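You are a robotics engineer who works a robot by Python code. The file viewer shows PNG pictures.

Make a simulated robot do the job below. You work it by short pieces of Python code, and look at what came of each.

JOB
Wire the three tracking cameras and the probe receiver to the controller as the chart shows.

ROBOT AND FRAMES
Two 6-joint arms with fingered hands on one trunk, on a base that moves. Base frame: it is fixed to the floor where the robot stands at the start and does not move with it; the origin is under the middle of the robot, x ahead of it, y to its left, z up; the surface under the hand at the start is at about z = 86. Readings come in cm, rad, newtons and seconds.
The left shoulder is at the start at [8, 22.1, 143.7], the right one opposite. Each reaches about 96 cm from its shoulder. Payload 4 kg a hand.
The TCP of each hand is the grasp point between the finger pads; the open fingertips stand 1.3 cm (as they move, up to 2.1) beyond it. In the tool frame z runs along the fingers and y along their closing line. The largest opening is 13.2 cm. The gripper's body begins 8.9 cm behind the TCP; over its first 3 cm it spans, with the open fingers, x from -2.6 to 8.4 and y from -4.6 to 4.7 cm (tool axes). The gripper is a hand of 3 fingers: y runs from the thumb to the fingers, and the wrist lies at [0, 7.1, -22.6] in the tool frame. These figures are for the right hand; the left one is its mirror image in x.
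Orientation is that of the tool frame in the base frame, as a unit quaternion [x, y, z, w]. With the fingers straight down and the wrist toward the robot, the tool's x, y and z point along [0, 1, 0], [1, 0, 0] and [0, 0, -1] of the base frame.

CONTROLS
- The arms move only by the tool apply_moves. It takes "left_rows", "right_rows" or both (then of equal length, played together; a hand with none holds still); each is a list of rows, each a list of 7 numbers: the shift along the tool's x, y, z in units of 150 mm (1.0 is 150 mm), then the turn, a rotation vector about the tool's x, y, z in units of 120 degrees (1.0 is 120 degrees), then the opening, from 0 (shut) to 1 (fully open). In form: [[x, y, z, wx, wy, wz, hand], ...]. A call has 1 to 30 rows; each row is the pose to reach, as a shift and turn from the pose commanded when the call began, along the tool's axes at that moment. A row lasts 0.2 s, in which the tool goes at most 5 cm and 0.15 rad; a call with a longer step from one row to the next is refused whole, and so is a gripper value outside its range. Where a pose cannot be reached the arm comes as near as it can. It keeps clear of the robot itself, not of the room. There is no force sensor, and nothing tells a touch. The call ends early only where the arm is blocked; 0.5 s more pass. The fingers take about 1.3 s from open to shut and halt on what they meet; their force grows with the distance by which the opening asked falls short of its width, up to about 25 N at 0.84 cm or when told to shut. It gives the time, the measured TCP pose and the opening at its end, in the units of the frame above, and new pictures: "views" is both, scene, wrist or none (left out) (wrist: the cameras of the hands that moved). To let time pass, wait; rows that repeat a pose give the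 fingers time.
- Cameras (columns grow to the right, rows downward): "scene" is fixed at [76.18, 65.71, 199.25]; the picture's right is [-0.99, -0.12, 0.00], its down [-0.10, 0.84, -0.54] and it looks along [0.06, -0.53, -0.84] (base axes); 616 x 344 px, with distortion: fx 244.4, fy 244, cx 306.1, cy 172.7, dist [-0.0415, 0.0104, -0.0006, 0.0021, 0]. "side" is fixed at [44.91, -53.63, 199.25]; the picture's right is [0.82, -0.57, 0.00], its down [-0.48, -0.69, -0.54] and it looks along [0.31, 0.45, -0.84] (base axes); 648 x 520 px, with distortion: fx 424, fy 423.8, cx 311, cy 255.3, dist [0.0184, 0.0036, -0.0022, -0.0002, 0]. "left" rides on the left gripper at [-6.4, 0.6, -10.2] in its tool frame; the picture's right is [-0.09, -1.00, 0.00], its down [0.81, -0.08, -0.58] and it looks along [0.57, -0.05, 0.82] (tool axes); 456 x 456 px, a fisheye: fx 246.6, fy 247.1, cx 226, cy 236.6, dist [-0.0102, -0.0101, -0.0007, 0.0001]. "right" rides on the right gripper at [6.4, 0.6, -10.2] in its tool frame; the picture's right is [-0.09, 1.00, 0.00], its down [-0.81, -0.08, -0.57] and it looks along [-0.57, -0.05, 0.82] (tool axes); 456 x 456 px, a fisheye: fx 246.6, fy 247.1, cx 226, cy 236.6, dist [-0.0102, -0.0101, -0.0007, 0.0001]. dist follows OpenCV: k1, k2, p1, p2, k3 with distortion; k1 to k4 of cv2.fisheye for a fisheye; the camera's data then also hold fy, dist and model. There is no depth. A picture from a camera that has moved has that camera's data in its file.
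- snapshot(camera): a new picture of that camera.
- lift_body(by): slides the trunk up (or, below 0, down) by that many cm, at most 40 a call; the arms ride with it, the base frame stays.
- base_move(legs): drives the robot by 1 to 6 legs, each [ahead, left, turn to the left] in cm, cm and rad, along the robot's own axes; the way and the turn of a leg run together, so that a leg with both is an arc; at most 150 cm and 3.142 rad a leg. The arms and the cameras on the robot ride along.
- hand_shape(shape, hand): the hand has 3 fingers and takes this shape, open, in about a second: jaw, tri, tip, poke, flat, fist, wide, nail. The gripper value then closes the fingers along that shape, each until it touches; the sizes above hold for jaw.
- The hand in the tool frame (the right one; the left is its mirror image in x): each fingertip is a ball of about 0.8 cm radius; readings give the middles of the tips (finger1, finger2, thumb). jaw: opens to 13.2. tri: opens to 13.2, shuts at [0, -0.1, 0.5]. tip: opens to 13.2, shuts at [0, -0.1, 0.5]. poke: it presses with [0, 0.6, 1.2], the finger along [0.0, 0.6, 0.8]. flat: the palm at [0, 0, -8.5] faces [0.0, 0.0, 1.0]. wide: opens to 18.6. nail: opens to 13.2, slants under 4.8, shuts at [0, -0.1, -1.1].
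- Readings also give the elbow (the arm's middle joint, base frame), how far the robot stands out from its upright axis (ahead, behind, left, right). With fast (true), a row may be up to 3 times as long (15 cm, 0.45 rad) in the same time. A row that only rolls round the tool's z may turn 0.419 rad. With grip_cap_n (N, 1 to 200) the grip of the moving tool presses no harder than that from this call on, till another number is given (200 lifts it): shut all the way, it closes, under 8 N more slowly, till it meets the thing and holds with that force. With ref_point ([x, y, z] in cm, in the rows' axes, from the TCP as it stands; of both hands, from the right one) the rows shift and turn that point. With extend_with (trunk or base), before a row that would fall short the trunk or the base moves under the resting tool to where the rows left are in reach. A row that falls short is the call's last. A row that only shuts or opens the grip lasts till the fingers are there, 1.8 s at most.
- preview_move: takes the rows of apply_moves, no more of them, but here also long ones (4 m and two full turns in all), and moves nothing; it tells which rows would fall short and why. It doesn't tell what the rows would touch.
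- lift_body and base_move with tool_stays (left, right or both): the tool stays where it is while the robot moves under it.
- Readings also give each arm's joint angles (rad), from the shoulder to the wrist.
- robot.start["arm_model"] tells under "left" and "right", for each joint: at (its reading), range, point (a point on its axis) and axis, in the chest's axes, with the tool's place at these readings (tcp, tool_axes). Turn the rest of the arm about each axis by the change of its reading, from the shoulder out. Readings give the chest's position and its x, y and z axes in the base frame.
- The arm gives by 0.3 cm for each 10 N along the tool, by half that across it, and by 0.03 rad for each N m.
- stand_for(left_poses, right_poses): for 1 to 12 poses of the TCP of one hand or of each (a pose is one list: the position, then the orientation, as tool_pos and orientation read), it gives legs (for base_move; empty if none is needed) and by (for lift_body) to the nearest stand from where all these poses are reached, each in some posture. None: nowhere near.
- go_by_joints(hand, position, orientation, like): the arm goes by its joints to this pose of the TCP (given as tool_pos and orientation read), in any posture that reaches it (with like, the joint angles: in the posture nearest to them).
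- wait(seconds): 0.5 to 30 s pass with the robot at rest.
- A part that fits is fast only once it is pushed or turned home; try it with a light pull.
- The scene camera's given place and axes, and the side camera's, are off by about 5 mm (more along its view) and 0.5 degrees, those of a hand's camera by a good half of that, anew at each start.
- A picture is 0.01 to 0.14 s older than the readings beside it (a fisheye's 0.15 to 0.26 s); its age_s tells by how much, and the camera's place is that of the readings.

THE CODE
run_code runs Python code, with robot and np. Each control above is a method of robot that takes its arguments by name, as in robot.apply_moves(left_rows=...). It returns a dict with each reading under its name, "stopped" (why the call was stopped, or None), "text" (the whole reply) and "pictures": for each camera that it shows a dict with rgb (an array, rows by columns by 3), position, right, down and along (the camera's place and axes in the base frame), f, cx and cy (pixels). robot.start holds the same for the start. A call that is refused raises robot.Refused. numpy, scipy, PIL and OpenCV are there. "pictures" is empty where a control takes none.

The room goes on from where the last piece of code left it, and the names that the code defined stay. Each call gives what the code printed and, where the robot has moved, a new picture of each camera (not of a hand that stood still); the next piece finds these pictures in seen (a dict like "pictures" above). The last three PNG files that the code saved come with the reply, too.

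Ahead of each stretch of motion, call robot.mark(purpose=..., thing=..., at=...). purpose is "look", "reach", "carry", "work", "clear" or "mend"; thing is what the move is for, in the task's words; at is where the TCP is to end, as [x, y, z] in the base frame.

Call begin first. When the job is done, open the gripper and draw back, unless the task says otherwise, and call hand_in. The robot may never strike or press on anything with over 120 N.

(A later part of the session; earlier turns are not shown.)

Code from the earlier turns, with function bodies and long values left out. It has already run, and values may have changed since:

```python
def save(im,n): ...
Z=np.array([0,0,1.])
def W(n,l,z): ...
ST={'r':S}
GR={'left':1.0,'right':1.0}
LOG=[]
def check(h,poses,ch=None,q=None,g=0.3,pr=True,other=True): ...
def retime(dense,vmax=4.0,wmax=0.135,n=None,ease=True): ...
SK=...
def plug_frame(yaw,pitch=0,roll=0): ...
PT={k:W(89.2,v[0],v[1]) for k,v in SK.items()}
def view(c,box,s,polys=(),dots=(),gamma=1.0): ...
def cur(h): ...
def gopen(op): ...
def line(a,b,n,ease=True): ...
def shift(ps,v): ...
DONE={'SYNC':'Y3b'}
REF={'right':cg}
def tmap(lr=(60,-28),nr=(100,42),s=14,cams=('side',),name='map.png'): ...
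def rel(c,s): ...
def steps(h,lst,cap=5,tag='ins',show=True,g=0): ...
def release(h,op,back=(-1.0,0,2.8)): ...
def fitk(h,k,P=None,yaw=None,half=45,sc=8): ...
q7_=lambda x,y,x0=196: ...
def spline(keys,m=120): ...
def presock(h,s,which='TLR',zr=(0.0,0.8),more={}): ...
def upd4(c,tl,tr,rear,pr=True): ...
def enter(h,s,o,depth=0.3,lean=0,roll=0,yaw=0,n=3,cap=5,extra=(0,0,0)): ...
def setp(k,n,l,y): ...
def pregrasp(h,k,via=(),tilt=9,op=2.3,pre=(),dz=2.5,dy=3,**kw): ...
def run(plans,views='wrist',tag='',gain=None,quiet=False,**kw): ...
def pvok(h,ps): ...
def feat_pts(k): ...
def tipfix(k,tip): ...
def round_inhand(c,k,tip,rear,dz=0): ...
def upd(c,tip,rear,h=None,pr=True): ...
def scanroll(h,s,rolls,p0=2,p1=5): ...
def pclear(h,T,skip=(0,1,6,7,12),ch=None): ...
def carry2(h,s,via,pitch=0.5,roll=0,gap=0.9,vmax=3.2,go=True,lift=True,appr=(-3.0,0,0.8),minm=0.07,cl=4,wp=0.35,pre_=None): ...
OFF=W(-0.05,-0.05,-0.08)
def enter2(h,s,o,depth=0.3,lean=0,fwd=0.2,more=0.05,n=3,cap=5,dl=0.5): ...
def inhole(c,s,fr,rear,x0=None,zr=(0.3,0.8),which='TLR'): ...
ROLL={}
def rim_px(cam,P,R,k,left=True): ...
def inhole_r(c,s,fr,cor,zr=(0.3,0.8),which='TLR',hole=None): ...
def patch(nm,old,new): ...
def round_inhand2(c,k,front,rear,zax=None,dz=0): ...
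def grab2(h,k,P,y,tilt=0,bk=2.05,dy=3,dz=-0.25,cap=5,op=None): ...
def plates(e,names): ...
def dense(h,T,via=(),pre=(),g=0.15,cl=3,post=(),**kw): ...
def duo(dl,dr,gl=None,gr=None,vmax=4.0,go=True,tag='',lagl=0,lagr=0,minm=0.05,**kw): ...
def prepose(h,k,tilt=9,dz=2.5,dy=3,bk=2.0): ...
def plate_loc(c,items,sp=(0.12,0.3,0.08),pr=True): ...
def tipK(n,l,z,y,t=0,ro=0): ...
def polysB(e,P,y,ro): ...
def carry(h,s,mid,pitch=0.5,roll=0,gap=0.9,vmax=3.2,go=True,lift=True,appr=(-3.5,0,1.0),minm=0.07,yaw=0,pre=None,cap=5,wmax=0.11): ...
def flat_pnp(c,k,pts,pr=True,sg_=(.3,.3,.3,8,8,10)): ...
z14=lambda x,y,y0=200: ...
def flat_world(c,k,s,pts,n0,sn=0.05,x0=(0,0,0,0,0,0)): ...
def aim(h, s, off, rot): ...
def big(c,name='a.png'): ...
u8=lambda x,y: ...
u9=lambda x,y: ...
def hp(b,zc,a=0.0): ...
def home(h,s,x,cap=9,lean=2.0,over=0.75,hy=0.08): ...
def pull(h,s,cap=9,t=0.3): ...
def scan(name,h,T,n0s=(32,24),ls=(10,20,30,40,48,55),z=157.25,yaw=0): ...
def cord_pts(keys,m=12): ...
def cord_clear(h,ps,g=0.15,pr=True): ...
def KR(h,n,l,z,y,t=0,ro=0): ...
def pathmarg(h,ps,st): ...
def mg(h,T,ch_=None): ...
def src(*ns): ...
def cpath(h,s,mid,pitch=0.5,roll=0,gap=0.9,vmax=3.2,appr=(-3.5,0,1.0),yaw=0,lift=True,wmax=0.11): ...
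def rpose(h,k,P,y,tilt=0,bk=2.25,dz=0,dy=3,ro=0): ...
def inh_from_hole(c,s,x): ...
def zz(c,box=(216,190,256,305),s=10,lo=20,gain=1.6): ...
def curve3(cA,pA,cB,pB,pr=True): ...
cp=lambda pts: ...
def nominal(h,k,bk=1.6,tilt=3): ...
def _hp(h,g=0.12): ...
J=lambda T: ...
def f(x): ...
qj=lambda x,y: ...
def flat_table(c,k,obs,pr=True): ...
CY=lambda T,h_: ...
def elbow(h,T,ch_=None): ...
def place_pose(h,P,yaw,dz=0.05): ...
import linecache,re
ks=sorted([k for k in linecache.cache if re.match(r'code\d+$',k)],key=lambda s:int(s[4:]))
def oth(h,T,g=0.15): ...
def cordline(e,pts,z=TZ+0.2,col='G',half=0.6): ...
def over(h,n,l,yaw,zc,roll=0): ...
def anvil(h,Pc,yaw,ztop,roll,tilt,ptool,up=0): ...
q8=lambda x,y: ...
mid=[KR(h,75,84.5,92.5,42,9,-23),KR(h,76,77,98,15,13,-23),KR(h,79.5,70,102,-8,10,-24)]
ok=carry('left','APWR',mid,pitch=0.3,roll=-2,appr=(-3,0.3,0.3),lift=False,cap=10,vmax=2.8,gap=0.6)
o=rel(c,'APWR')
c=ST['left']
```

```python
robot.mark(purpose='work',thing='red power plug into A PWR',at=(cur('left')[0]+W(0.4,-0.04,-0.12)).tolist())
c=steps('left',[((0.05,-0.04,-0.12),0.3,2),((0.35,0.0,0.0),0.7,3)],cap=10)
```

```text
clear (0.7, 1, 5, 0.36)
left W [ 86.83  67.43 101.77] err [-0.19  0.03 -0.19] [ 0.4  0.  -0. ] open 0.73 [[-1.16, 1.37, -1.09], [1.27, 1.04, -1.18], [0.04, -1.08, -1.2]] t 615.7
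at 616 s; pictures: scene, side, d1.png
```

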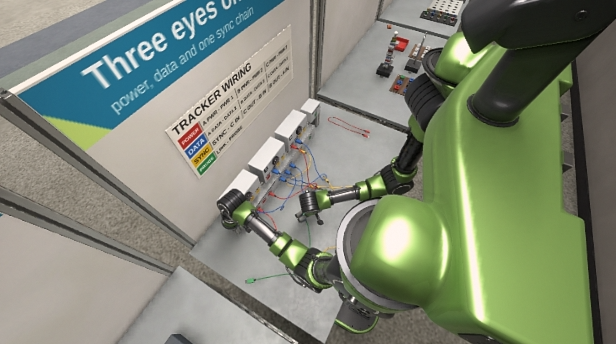

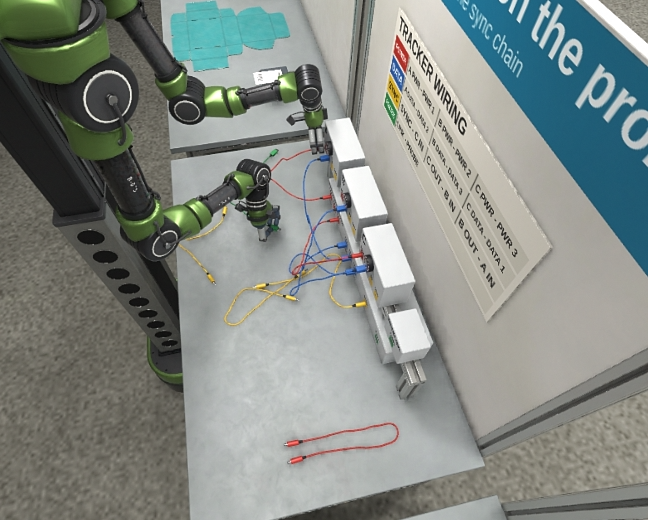

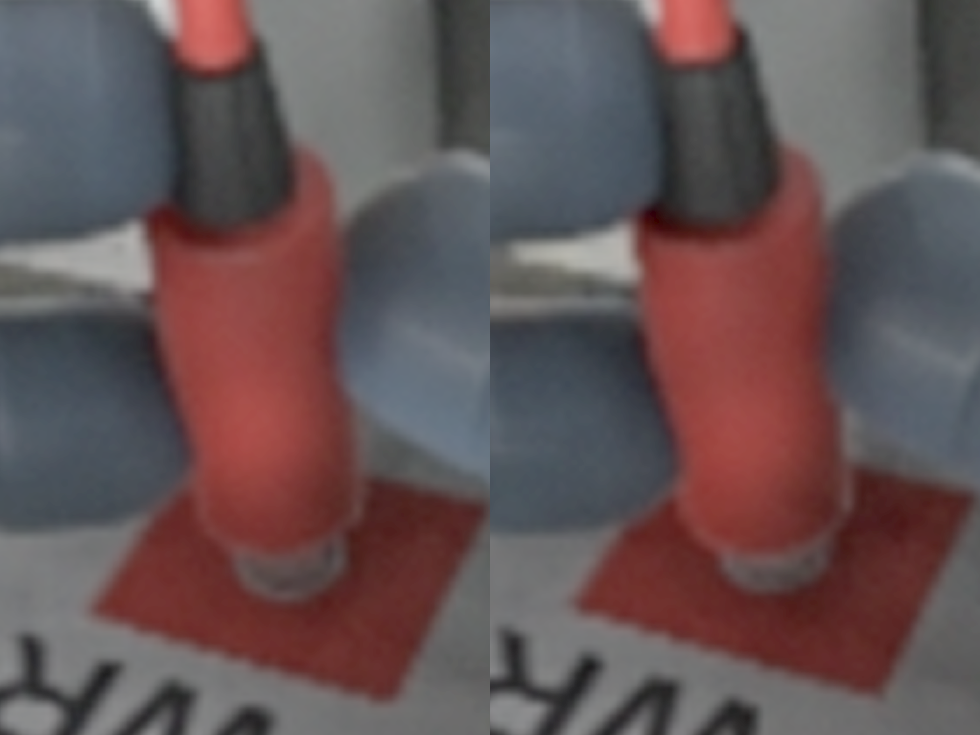

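```python
c=ST['left']; x=inhole(c,'APWR',(276,553),(217,239),which='TLR')
c0=[c_ for c_ in LOG if c_['name']=='left' and c_['tag']=='ins'][-2]
save(np.hstack([np.clip((view(x_,(212,250,262,300),14,gamma=0.8).astype(float)-20)*1.9,0,255).astype(np.uint8) for x_ in (c0,c)]),'a.png')
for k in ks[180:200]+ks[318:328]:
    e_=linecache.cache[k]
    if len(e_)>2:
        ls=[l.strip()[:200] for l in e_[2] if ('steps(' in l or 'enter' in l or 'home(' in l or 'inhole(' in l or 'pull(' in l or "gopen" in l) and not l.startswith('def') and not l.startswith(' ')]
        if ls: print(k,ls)
```

```text
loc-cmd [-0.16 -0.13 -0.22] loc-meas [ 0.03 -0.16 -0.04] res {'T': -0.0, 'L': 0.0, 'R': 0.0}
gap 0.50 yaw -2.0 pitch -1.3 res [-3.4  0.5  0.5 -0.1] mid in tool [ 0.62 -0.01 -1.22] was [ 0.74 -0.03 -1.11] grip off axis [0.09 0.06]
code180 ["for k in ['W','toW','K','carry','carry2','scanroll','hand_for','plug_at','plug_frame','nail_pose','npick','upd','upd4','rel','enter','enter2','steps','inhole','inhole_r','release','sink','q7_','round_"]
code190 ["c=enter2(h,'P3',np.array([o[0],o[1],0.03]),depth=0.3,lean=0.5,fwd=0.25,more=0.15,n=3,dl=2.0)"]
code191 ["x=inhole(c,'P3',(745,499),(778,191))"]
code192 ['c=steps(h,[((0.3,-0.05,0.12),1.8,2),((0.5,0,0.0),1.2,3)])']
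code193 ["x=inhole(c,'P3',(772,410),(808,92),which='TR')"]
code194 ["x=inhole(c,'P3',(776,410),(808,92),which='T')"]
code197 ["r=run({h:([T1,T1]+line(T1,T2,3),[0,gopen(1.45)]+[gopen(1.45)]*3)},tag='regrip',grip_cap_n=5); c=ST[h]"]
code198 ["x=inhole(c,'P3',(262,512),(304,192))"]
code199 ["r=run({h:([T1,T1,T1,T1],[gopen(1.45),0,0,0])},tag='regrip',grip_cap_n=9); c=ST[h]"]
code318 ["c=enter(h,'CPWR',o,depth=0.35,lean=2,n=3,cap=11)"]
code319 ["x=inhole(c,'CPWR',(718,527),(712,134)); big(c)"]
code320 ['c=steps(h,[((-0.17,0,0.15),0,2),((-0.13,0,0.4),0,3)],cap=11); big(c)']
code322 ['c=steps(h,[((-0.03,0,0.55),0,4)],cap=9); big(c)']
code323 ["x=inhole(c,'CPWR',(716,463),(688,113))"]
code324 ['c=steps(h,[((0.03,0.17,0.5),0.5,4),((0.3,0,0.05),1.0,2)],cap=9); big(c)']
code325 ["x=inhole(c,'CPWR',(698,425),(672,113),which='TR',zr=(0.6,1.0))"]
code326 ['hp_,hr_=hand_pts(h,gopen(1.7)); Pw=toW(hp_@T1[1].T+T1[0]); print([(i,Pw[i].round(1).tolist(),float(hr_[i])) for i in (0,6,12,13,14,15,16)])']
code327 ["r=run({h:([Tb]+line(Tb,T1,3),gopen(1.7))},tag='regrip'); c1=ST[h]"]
at 616 s; pictures: d2.png, a.png
```

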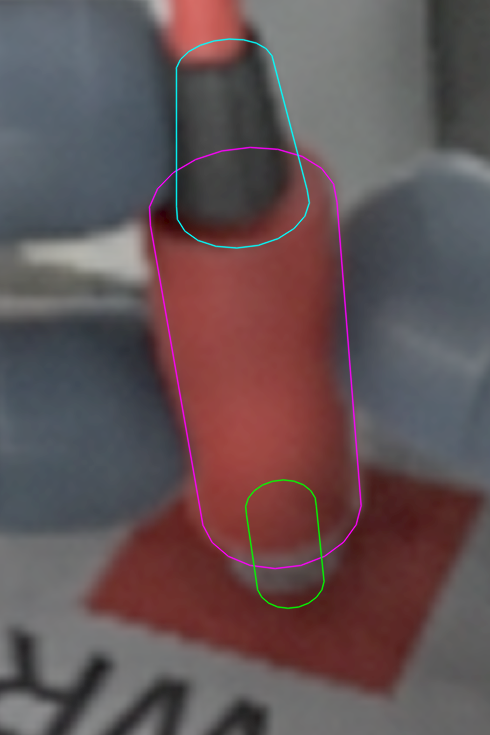

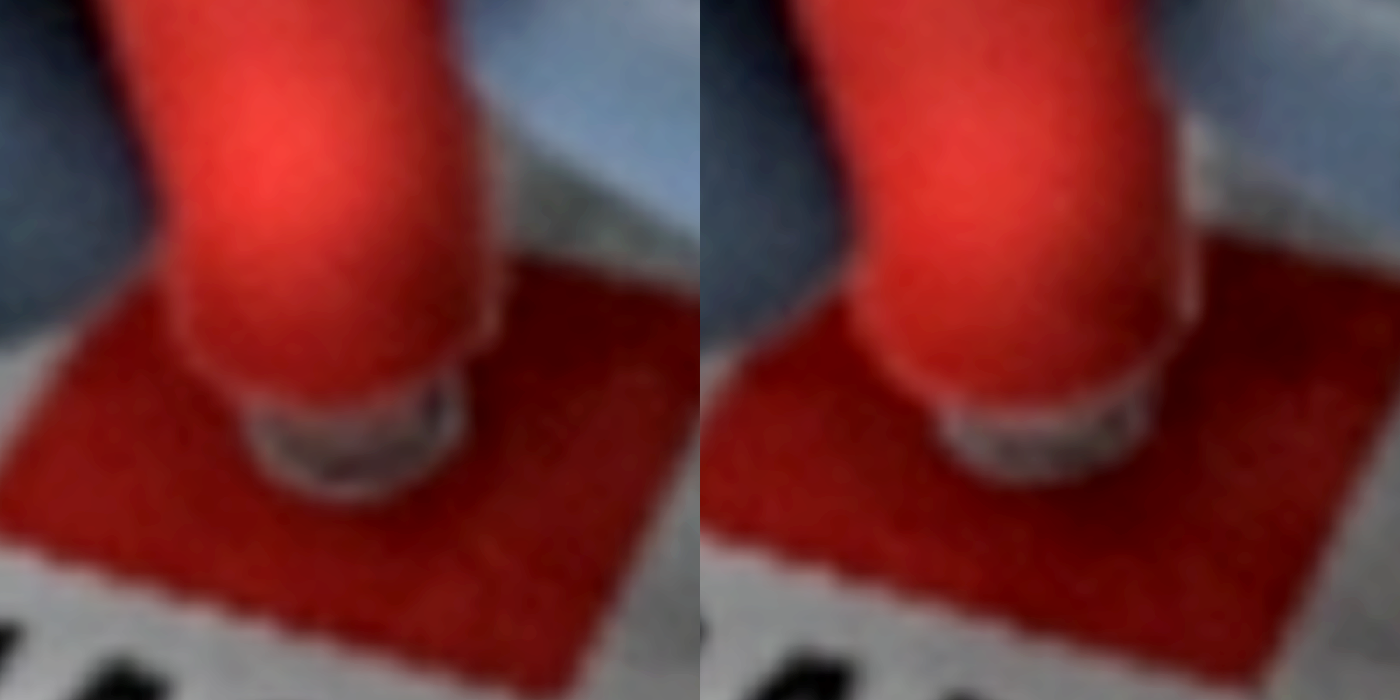

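```python
robot.mark(purpose='work',thing='red power plug into A PWR',at=(cur('left')[0]+W(0.25,0.1,0.02)).tolist())
c=steps('left',[((-0.15,0.08,0.04),0.2,2),((0.4,0.0,0.0),0.6,3)],cap=10)
```

```text
clear (0.5, 1, 5, 0.38)
left W [ 87.01  67.49 101.82] err [-0.28  0.01 -0.17] [ 0.2  0.1 -0.2] open 0.68 [[-1.16, 1.37, -1.09], [1.27, 1.04, -1.18], [0.04, -1.08, -1.2]] t 617.2
at 617 s; pictures: scene, side, d1.png
```

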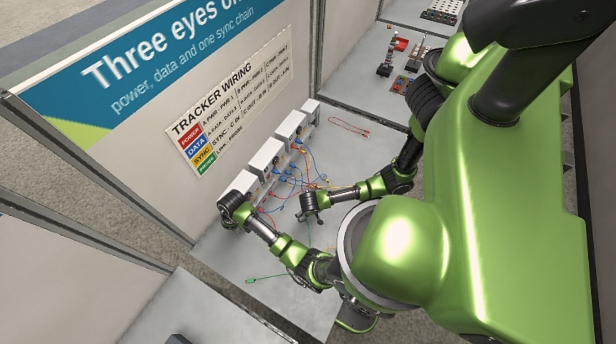

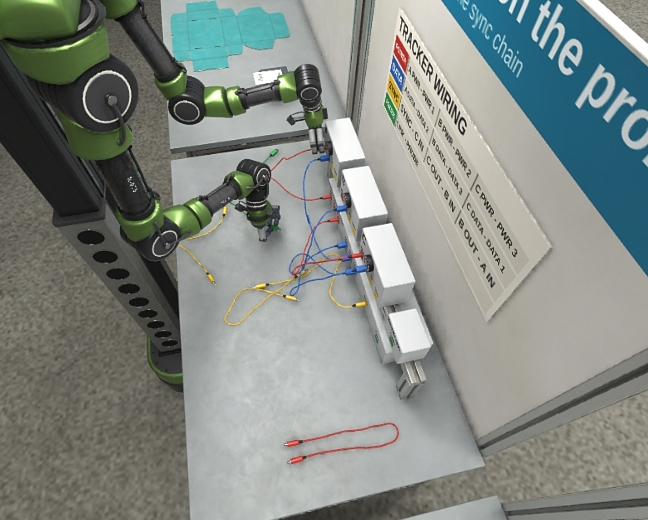

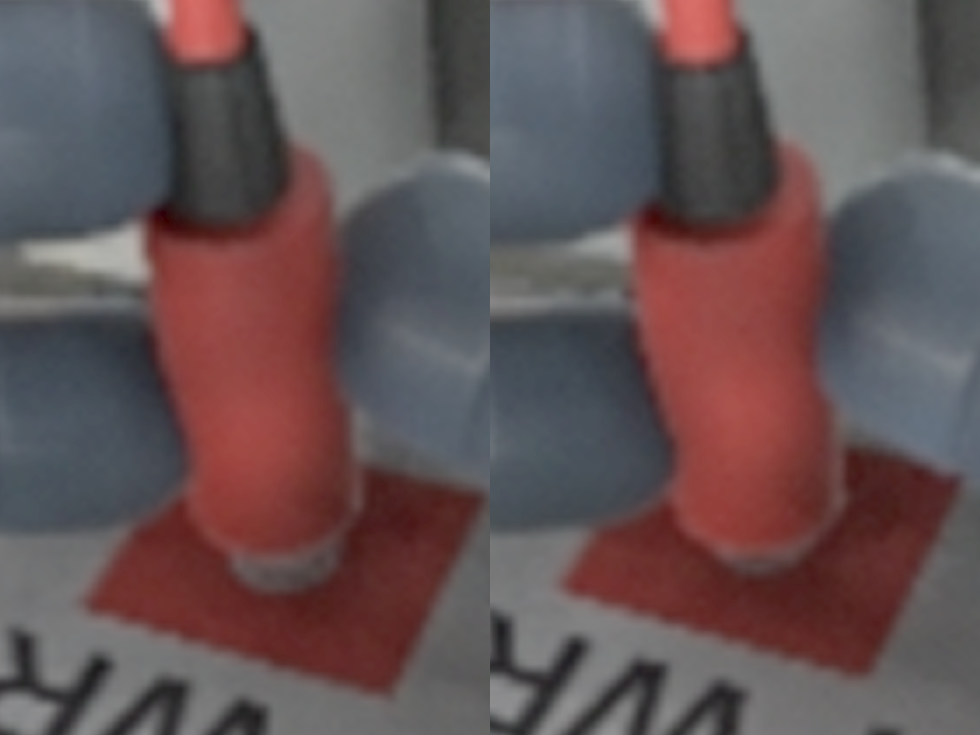

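```python
robot.mark(purpose='work',thing='press red power plug home in A PWR',at=(cur('left')[0]+W(0.55,0,-0.03)).tolist())
c=steps('left',[((0.55,0.0,-0.03),1.0,4)],cap=10); big(c)
```

```text
clear (0.1, 1, 5, 0.4)
left W [ 87.52  67.36 101.81] err [-0.34 -0.12 -0.16] [0.1 0.4 0.1] open 0.69 [[-1.16, 1.37, -1.09], [1.27, 1.04, -1.18], [0.04, -1.08, -1.2]] t 618.6
at 619 s; pictures: scene, left, side, d1.png, a.png
```

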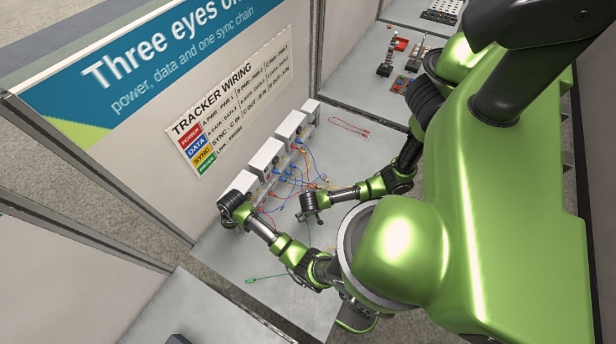

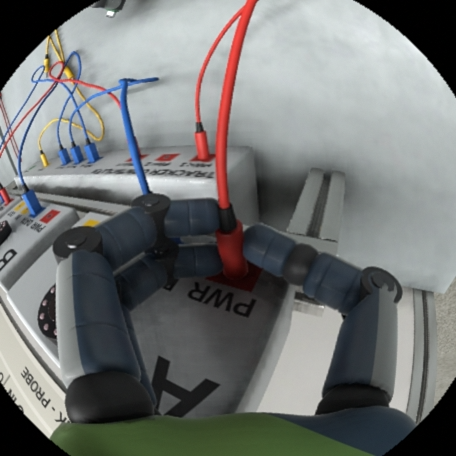

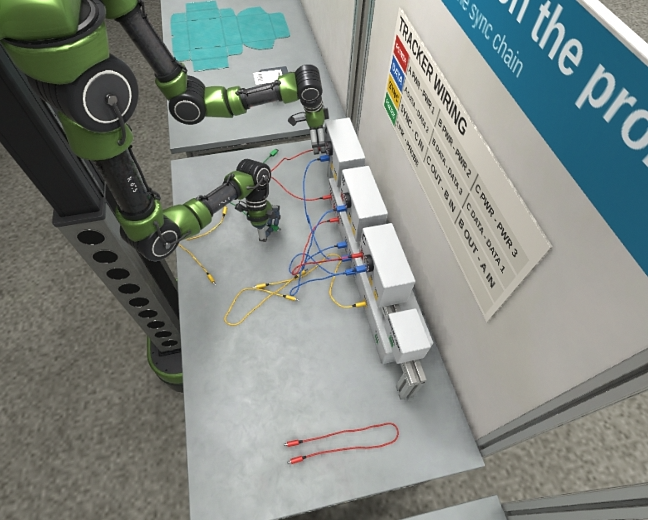

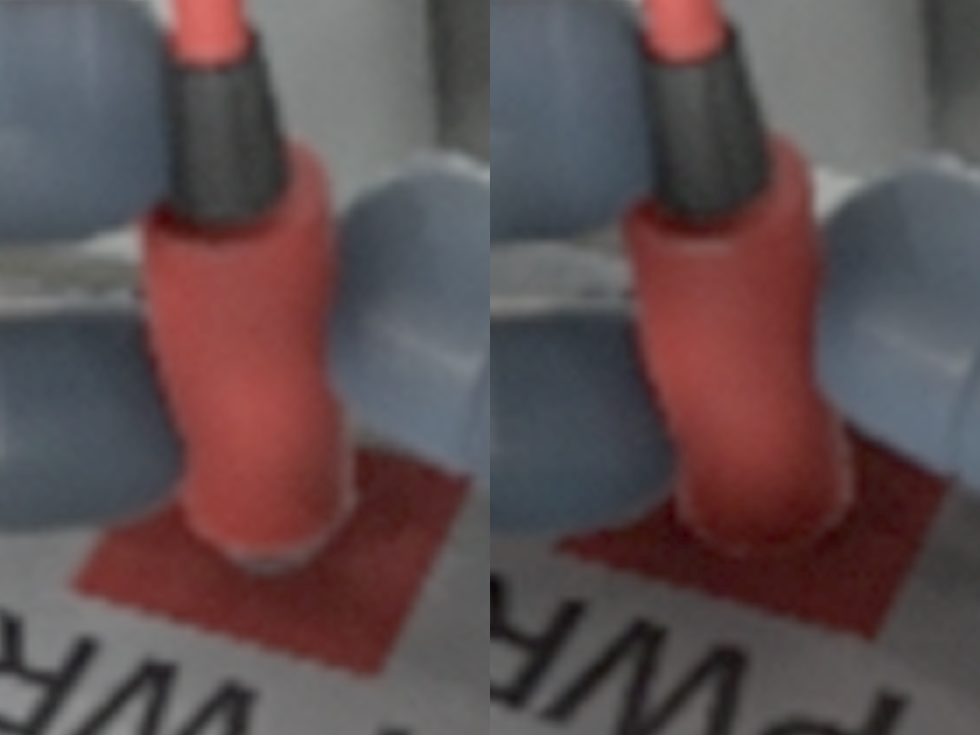

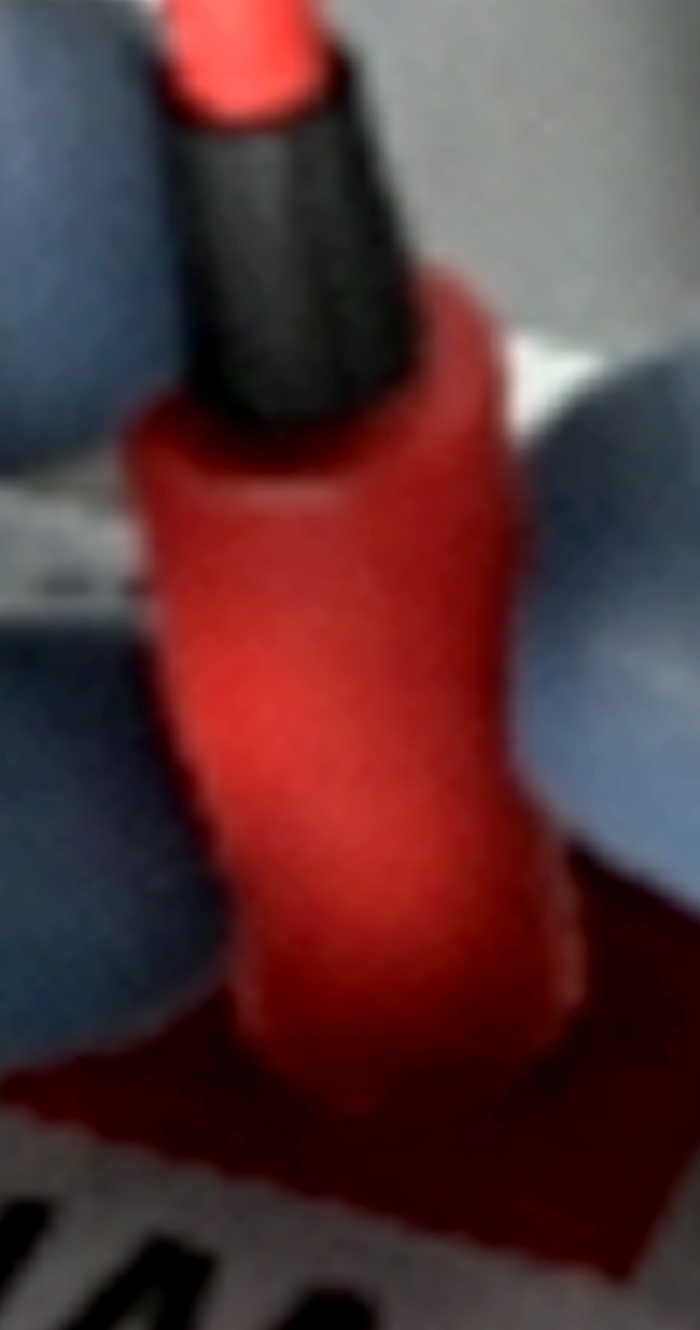

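```python
c=steps('left',[((0.2,-0.04,-0.03),0.6,2)],cap=10,show=False); ca=c
x=inhole(c,'APWR',(272,556),(210,232),which='TL')
c=pull('left','APWR',cap=10)
```

```text
clear (-0.0, 1, 5, 0.41)
left W [ 87.57  67.38 101.8 ] err [-0.51 -0.06 -0.14] [0.2 0.2 0.2] open 0.69 [[-1.16, 1.37, -1.09], [1.27, 1.04, -1.18], [0.04, -1.08, -1.2]] t 619.5
loc-cmd [-0.58 -0.16 -0.24] loc-meas [-0.08 -0.1  -0.1 ] res {'T': 0.0, 'L': 0.0}
gap -0.19 yaw 0.8 pitch 3.0 res [-2.9  0.5 -0.1  0. ] mid in tool [ 0.74  0.01 -1.09] was [ 0.74 -0.03 -1.11] grip off axis [-0.03 -0.09]
clear (0.9, 6, 3, 0.4)
left W [ 87.47  67.4  101.81] err [ 0.3  -0.06 -0.11] [ 0.2 -0.   0.2] open 0.64 [[-1.16, 1.37, -1.09], [1.19, 1.1, -1.04], [0.04, -1.08, -1.2]] t 620.8
at 621 s; pictures: scene, side, d2.png, d1.png
```

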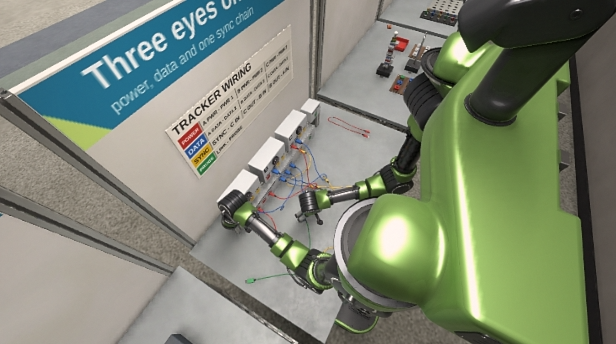

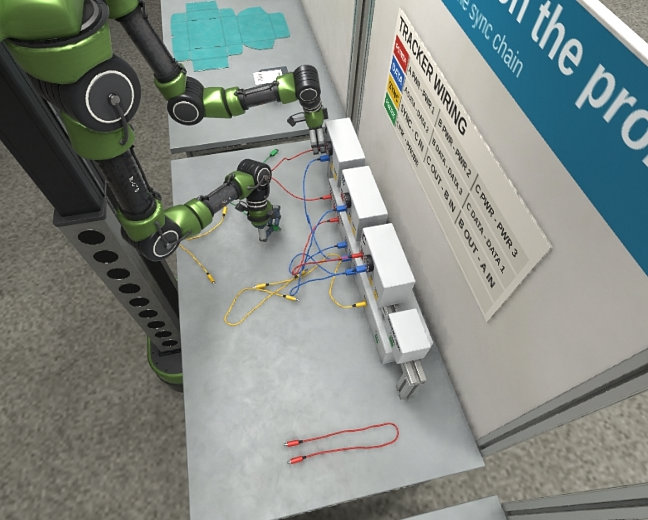

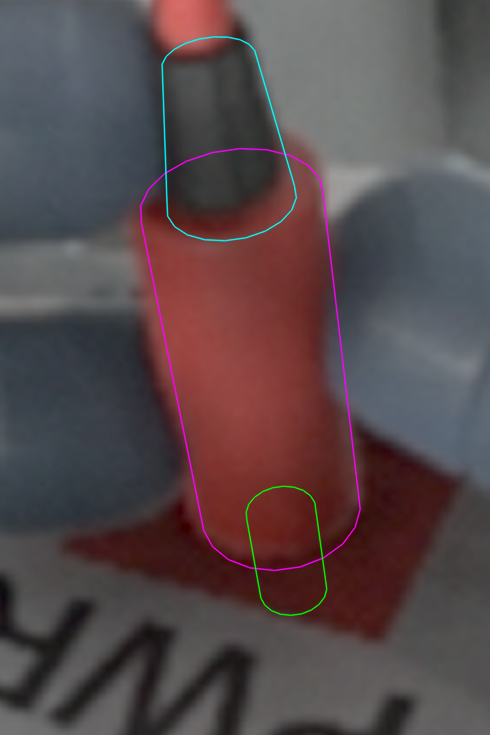

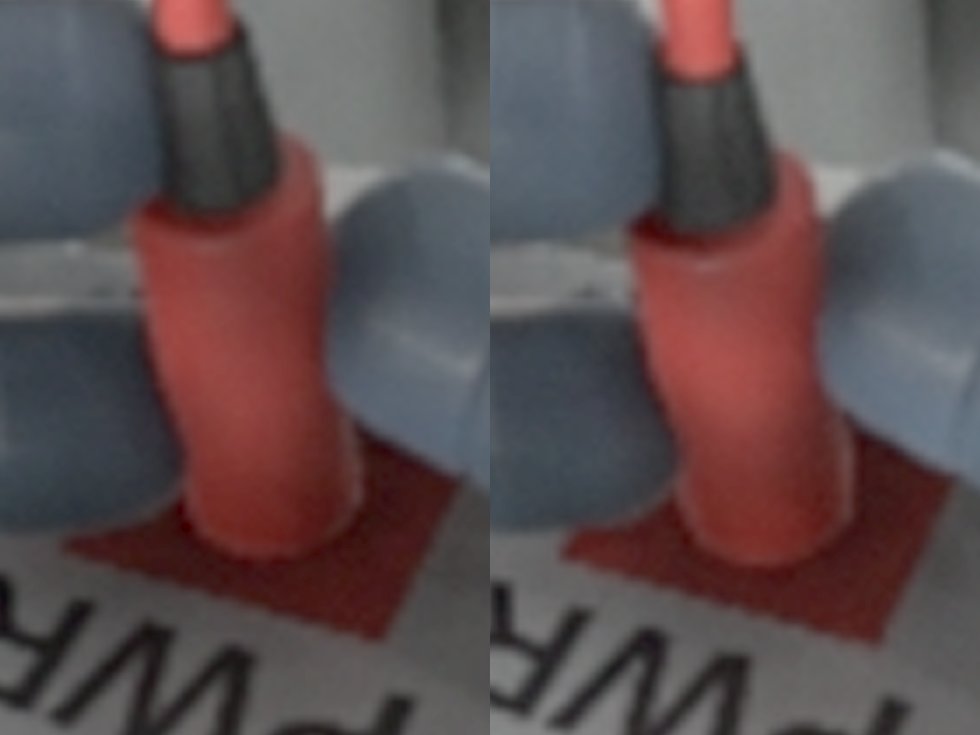

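```python
DONE['APWR']='R1a'; print(DONE)
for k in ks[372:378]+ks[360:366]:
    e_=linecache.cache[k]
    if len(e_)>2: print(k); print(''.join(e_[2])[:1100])
tmap((92,42),(92,36),14,('scene','side'))
```

```text
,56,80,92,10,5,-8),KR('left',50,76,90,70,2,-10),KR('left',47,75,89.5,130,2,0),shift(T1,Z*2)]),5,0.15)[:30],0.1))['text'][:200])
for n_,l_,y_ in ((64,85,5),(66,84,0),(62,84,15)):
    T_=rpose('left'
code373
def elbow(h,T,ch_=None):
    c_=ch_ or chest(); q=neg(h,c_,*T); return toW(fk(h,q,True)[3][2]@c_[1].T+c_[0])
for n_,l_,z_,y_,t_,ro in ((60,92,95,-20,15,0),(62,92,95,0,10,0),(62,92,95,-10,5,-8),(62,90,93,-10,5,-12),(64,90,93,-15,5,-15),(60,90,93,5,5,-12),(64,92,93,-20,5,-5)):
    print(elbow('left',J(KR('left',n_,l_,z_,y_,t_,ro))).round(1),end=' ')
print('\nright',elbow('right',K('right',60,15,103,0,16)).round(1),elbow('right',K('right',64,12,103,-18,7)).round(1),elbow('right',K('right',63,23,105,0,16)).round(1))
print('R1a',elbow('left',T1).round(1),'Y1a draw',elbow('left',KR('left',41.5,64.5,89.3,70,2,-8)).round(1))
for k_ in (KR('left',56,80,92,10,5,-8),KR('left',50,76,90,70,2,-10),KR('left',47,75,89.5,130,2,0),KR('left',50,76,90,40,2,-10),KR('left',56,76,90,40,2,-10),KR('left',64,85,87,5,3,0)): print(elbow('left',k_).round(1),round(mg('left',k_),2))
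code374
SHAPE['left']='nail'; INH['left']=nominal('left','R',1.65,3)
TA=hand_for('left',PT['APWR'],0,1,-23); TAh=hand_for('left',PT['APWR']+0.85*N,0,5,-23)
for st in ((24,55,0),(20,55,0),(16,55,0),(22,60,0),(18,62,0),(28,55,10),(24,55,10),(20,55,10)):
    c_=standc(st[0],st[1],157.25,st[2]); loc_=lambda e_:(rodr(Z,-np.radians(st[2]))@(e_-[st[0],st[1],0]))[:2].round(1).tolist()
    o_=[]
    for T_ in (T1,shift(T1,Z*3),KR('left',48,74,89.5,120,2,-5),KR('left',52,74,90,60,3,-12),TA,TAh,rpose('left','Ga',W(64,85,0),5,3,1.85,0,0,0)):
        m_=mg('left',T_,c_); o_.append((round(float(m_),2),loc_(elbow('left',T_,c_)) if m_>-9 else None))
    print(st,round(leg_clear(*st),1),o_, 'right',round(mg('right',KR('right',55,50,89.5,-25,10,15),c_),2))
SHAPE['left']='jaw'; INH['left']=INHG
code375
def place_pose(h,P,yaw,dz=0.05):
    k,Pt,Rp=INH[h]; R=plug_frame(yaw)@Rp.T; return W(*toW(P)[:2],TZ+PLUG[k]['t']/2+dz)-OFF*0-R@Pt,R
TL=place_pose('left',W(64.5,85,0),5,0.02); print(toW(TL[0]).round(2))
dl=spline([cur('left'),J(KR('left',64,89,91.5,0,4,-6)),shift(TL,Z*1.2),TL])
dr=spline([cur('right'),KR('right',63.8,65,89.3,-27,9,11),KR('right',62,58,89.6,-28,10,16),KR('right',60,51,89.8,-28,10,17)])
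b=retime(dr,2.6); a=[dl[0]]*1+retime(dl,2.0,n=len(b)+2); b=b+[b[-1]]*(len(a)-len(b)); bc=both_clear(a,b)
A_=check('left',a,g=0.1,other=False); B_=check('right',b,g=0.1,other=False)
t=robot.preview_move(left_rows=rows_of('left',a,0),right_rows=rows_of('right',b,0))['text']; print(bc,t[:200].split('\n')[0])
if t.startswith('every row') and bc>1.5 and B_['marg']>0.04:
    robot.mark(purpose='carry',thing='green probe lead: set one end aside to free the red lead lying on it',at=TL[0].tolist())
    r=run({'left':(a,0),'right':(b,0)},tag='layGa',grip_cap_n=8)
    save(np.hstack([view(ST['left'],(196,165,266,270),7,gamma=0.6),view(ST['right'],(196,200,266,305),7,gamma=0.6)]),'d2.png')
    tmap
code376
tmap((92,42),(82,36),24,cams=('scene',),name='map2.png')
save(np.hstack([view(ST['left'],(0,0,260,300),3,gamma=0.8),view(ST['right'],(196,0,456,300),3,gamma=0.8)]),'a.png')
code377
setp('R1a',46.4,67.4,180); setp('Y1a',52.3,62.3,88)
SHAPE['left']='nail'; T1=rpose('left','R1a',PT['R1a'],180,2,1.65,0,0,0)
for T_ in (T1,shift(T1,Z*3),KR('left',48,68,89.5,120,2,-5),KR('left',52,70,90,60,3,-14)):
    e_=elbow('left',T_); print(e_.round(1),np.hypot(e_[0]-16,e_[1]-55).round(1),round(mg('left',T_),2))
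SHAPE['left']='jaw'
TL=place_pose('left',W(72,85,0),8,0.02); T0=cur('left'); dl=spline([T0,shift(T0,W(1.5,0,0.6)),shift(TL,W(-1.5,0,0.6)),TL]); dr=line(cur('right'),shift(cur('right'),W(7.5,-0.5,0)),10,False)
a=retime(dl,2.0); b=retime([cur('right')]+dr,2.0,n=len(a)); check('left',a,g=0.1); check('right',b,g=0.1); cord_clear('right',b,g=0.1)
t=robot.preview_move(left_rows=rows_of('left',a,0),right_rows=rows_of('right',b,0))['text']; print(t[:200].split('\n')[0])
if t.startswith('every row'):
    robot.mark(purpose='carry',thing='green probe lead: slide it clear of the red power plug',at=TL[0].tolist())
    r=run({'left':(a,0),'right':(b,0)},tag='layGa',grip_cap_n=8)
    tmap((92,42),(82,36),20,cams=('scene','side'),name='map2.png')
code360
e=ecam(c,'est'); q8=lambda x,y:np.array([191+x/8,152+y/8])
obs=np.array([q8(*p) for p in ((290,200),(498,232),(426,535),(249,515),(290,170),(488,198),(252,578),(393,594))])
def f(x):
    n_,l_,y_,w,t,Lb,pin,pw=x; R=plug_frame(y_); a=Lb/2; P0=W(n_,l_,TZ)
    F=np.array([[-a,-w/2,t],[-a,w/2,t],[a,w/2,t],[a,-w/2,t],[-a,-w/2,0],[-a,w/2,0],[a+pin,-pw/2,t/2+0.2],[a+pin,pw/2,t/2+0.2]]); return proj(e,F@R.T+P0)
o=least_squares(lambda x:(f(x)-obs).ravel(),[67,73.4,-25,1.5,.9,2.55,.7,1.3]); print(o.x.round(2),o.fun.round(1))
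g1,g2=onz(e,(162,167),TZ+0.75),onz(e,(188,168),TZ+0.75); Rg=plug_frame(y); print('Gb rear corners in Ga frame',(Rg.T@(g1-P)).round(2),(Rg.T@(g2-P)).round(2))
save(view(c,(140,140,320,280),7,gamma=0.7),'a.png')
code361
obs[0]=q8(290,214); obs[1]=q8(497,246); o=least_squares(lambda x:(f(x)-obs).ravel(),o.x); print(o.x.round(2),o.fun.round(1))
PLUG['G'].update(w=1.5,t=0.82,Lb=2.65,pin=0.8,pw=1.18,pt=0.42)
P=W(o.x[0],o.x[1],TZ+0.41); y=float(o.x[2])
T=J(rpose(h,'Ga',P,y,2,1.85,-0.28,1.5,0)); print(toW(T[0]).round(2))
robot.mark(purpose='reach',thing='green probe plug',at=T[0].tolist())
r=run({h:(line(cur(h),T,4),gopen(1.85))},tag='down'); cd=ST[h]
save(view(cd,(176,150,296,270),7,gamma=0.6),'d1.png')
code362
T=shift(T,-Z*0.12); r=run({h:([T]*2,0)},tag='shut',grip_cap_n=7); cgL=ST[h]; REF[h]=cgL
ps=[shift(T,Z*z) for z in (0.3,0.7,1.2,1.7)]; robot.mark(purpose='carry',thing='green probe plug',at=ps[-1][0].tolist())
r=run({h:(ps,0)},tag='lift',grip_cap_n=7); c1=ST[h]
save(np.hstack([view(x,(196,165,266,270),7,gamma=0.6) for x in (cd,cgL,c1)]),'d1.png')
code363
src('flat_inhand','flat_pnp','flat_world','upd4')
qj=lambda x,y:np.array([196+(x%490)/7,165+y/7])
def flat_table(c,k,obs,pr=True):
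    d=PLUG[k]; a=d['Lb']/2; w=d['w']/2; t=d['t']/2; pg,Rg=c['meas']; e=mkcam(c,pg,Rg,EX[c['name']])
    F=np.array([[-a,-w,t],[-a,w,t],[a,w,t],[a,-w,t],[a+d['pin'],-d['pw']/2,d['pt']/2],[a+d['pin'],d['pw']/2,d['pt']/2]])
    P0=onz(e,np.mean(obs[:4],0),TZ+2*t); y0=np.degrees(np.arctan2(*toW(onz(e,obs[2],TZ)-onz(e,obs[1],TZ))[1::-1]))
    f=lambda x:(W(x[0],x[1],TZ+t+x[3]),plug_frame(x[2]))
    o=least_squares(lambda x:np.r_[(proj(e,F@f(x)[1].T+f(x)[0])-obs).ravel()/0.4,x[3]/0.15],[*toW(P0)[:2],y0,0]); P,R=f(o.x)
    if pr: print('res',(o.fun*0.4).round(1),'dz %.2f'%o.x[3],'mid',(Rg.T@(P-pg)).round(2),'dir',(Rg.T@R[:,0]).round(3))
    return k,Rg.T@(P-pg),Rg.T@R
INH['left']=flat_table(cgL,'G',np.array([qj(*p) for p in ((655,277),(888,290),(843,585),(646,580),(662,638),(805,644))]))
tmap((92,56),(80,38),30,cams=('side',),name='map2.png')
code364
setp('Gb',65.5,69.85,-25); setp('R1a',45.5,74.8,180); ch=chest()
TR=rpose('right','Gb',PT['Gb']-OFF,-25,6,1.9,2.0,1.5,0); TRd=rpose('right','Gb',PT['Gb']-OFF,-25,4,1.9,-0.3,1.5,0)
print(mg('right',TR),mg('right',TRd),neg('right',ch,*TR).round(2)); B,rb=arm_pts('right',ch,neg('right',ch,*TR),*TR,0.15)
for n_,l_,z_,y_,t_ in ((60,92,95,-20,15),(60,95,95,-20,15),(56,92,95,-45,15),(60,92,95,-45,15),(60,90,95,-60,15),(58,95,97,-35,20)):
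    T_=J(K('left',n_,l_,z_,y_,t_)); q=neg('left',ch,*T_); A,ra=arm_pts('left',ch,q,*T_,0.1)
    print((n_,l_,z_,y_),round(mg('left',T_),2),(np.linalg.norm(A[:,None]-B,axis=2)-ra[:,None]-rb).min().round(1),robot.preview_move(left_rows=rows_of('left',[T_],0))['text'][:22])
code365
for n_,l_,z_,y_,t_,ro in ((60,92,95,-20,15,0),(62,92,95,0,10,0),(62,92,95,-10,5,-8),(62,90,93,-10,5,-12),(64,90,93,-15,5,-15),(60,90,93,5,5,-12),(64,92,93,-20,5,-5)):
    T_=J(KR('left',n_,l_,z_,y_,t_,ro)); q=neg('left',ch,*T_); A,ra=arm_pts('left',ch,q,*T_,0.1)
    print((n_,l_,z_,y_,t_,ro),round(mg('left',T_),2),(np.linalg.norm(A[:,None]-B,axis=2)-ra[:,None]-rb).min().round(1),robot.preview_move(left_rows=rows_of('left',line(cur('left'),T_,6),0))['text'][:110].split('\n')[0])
at 621 s; pictures: map.png
```

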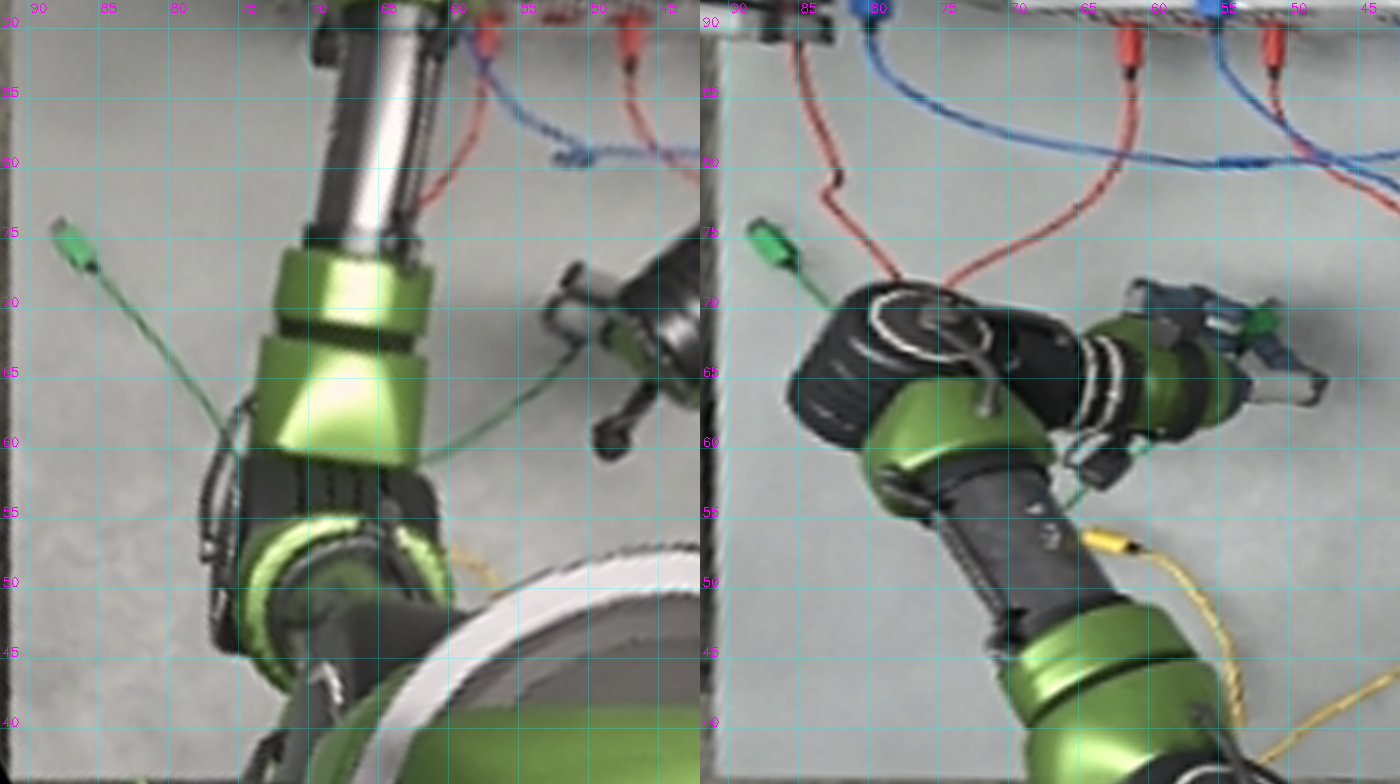

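```python
h='left'; setp('Ga',74.5,86.8,36)
pre=release(h,2.0,back=(-1.2,1.2,2.6))
T=rpose(h,'Ga',PT['Ga']-OFF,36,4.5,2.0,1.6,1.5,-2)
ps=retime(spline([cur(h)]+pre[1:]+[KR(h,80,76,103,8,8,-18),KR(h,75,84.5,94.5,28,6,-7),T]),4.0); d=check(h,ps,g=0.17); l=pvok(h,ps)
if d and d['marg']>0.05 and 'every row' in l:
    robot.mark(purpose='reach',thing='green probe plug',at=T[0].tolist())
    r=run({h:(ps,np.r_[[GR[h]]*3,[gopen(2.4)]*(len(ps)-3)])},tag='preGa'); c=ST[h]
    P,y=fitk(h,'Ga')
    tmap((92,42),(92,42),14,('scene','side'))
```

```text
left W [ 87.17  67.39 101.91] err [ 0.01 -0.07 -0.01] [0.2 0.  0.1] open 2.15  t 622.0
left {'n': 11, 'marg': np.float64(0.22), 'at': 5, 'jstep': np.float64(0.13), 'clear': (0.9, 6, 1), 'cat': 0, 'other': np.float64(13.9), 'qend': [0.09, -0.02, 1.43, -0.61, -1.68, -1.02]}
preview: every row is in reach
left W [74.06 86.5  87.66] err [-0.03  0.03  0.02] [-0.2 -0.2 -0.2] open 2.52  t 624.7
plug moved by [-0.63 -0.35] yaw 41.7 rms 0.169 1307
crop origin 192 167 scale 8
at 625 s; pictures: scene, left, side, d1.png, map.png
```

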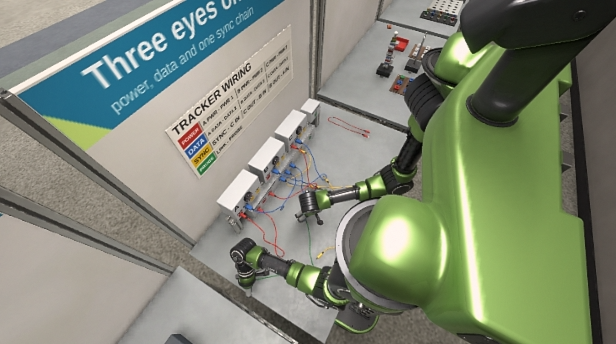

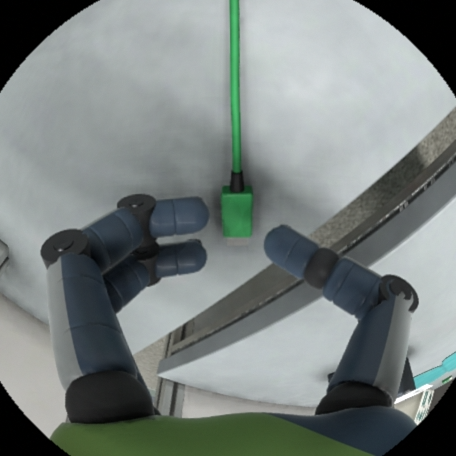

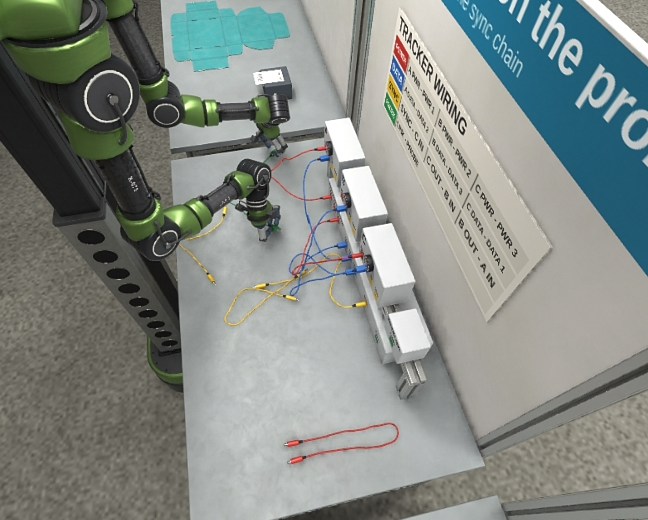

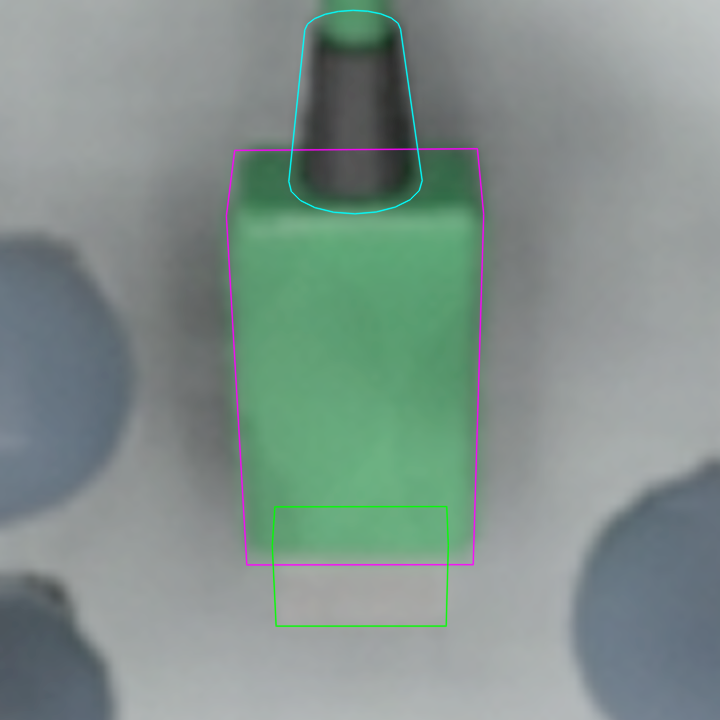

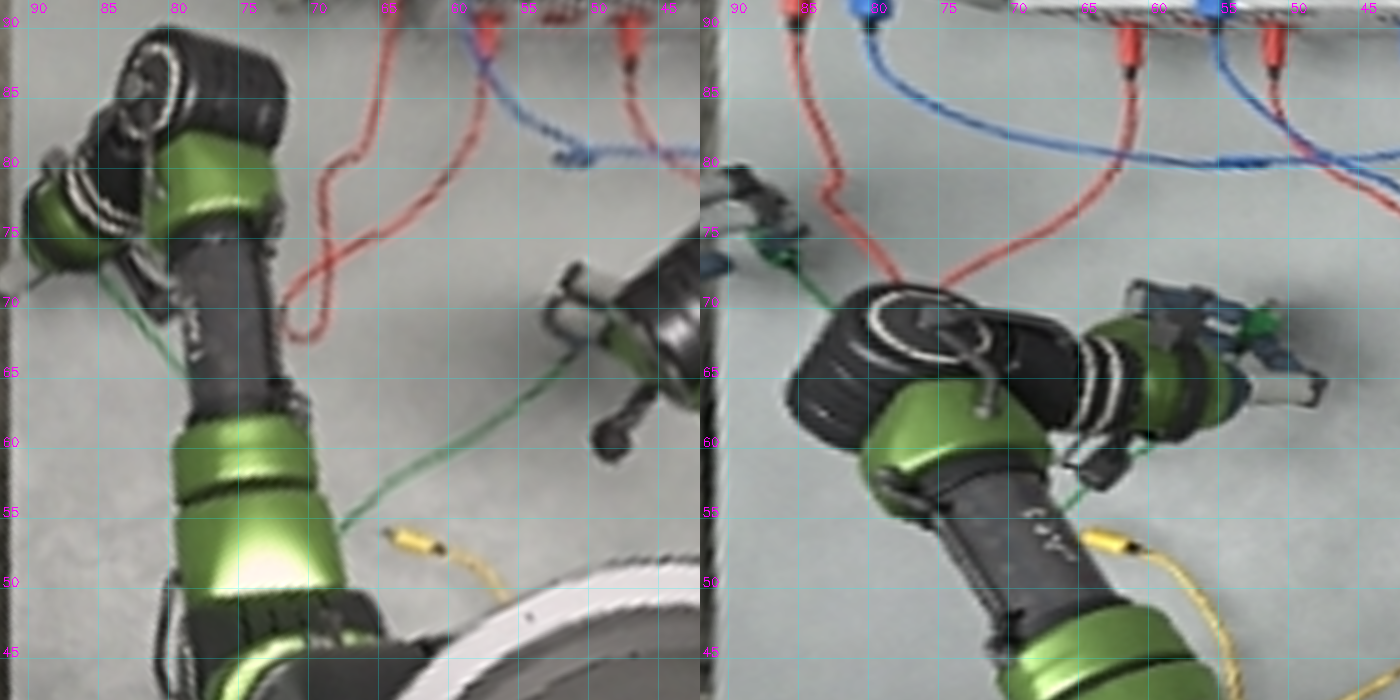

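```python
h='left'; print(ROLL,SK['LINK'],SK['PROBE'])
T=rpose(h,'Ga',P-plug_frame(y)[:,0]*0.03,y,4.5,1.9,-0.32,1.5,-1.5)
robot.mark(purpose='reach',thing='green probe plug',at=T[0].tolist())
r=run({h:(line(cur(h),T,4),gopen(2.1))},tag='down'); cd=ST[h]
r=run({h:([T]*2,0)},tag='shut',grip_cap_n=8); cgL=ST[h]; REF[h]=cgL
ps=[shift(T,Z*z) for z in (0.3,0.7,1.2,1.8)]; robot.mark(purpose='carry',thing='green probe plug to LINK',at=ps[-1][0].tolist())
r=run({h:(ps,0)},tag='lift',grip_cap_n=8); c1=ST[h]
save(np.hstack([view(x,(196,200,266,305),7,gamma=0.6) for x in (cd,cgL,c1)]),'d1.png')
```

```text
{'ADATA': 0, 'BDATA': 0, 'CDATA': 0} (0.2, 102.75, 'G') (6.2, 89.7, 'G')
left W [73.63 86.21 85.9 ] err [0.08 0.09 0.19] [ 0.1 -0.1  0.1] open 2.13  t 625.8
left W [73.54 86.22 85.73] err [-0.01  0.09  0.01] [0.2 0.1 0.2] open 1.05 [[-1.23, 1.16, -1.13], [1.19, 1.31, -1.1], [-0.03, -1.49, -1.3]] t 627.1
left W [73.59 86.05 87.45] err [ 0.04 -0.08 -0.07] [ 0.1 -0.   0.1] open 1.03 [[-1.23, 1.16, -1.13], [1.25, 1.37, -0.99], [-0.03, -1.49, -1.3]] t 628.4
at 628 s; pictures: scene, left, side, d1.png
```

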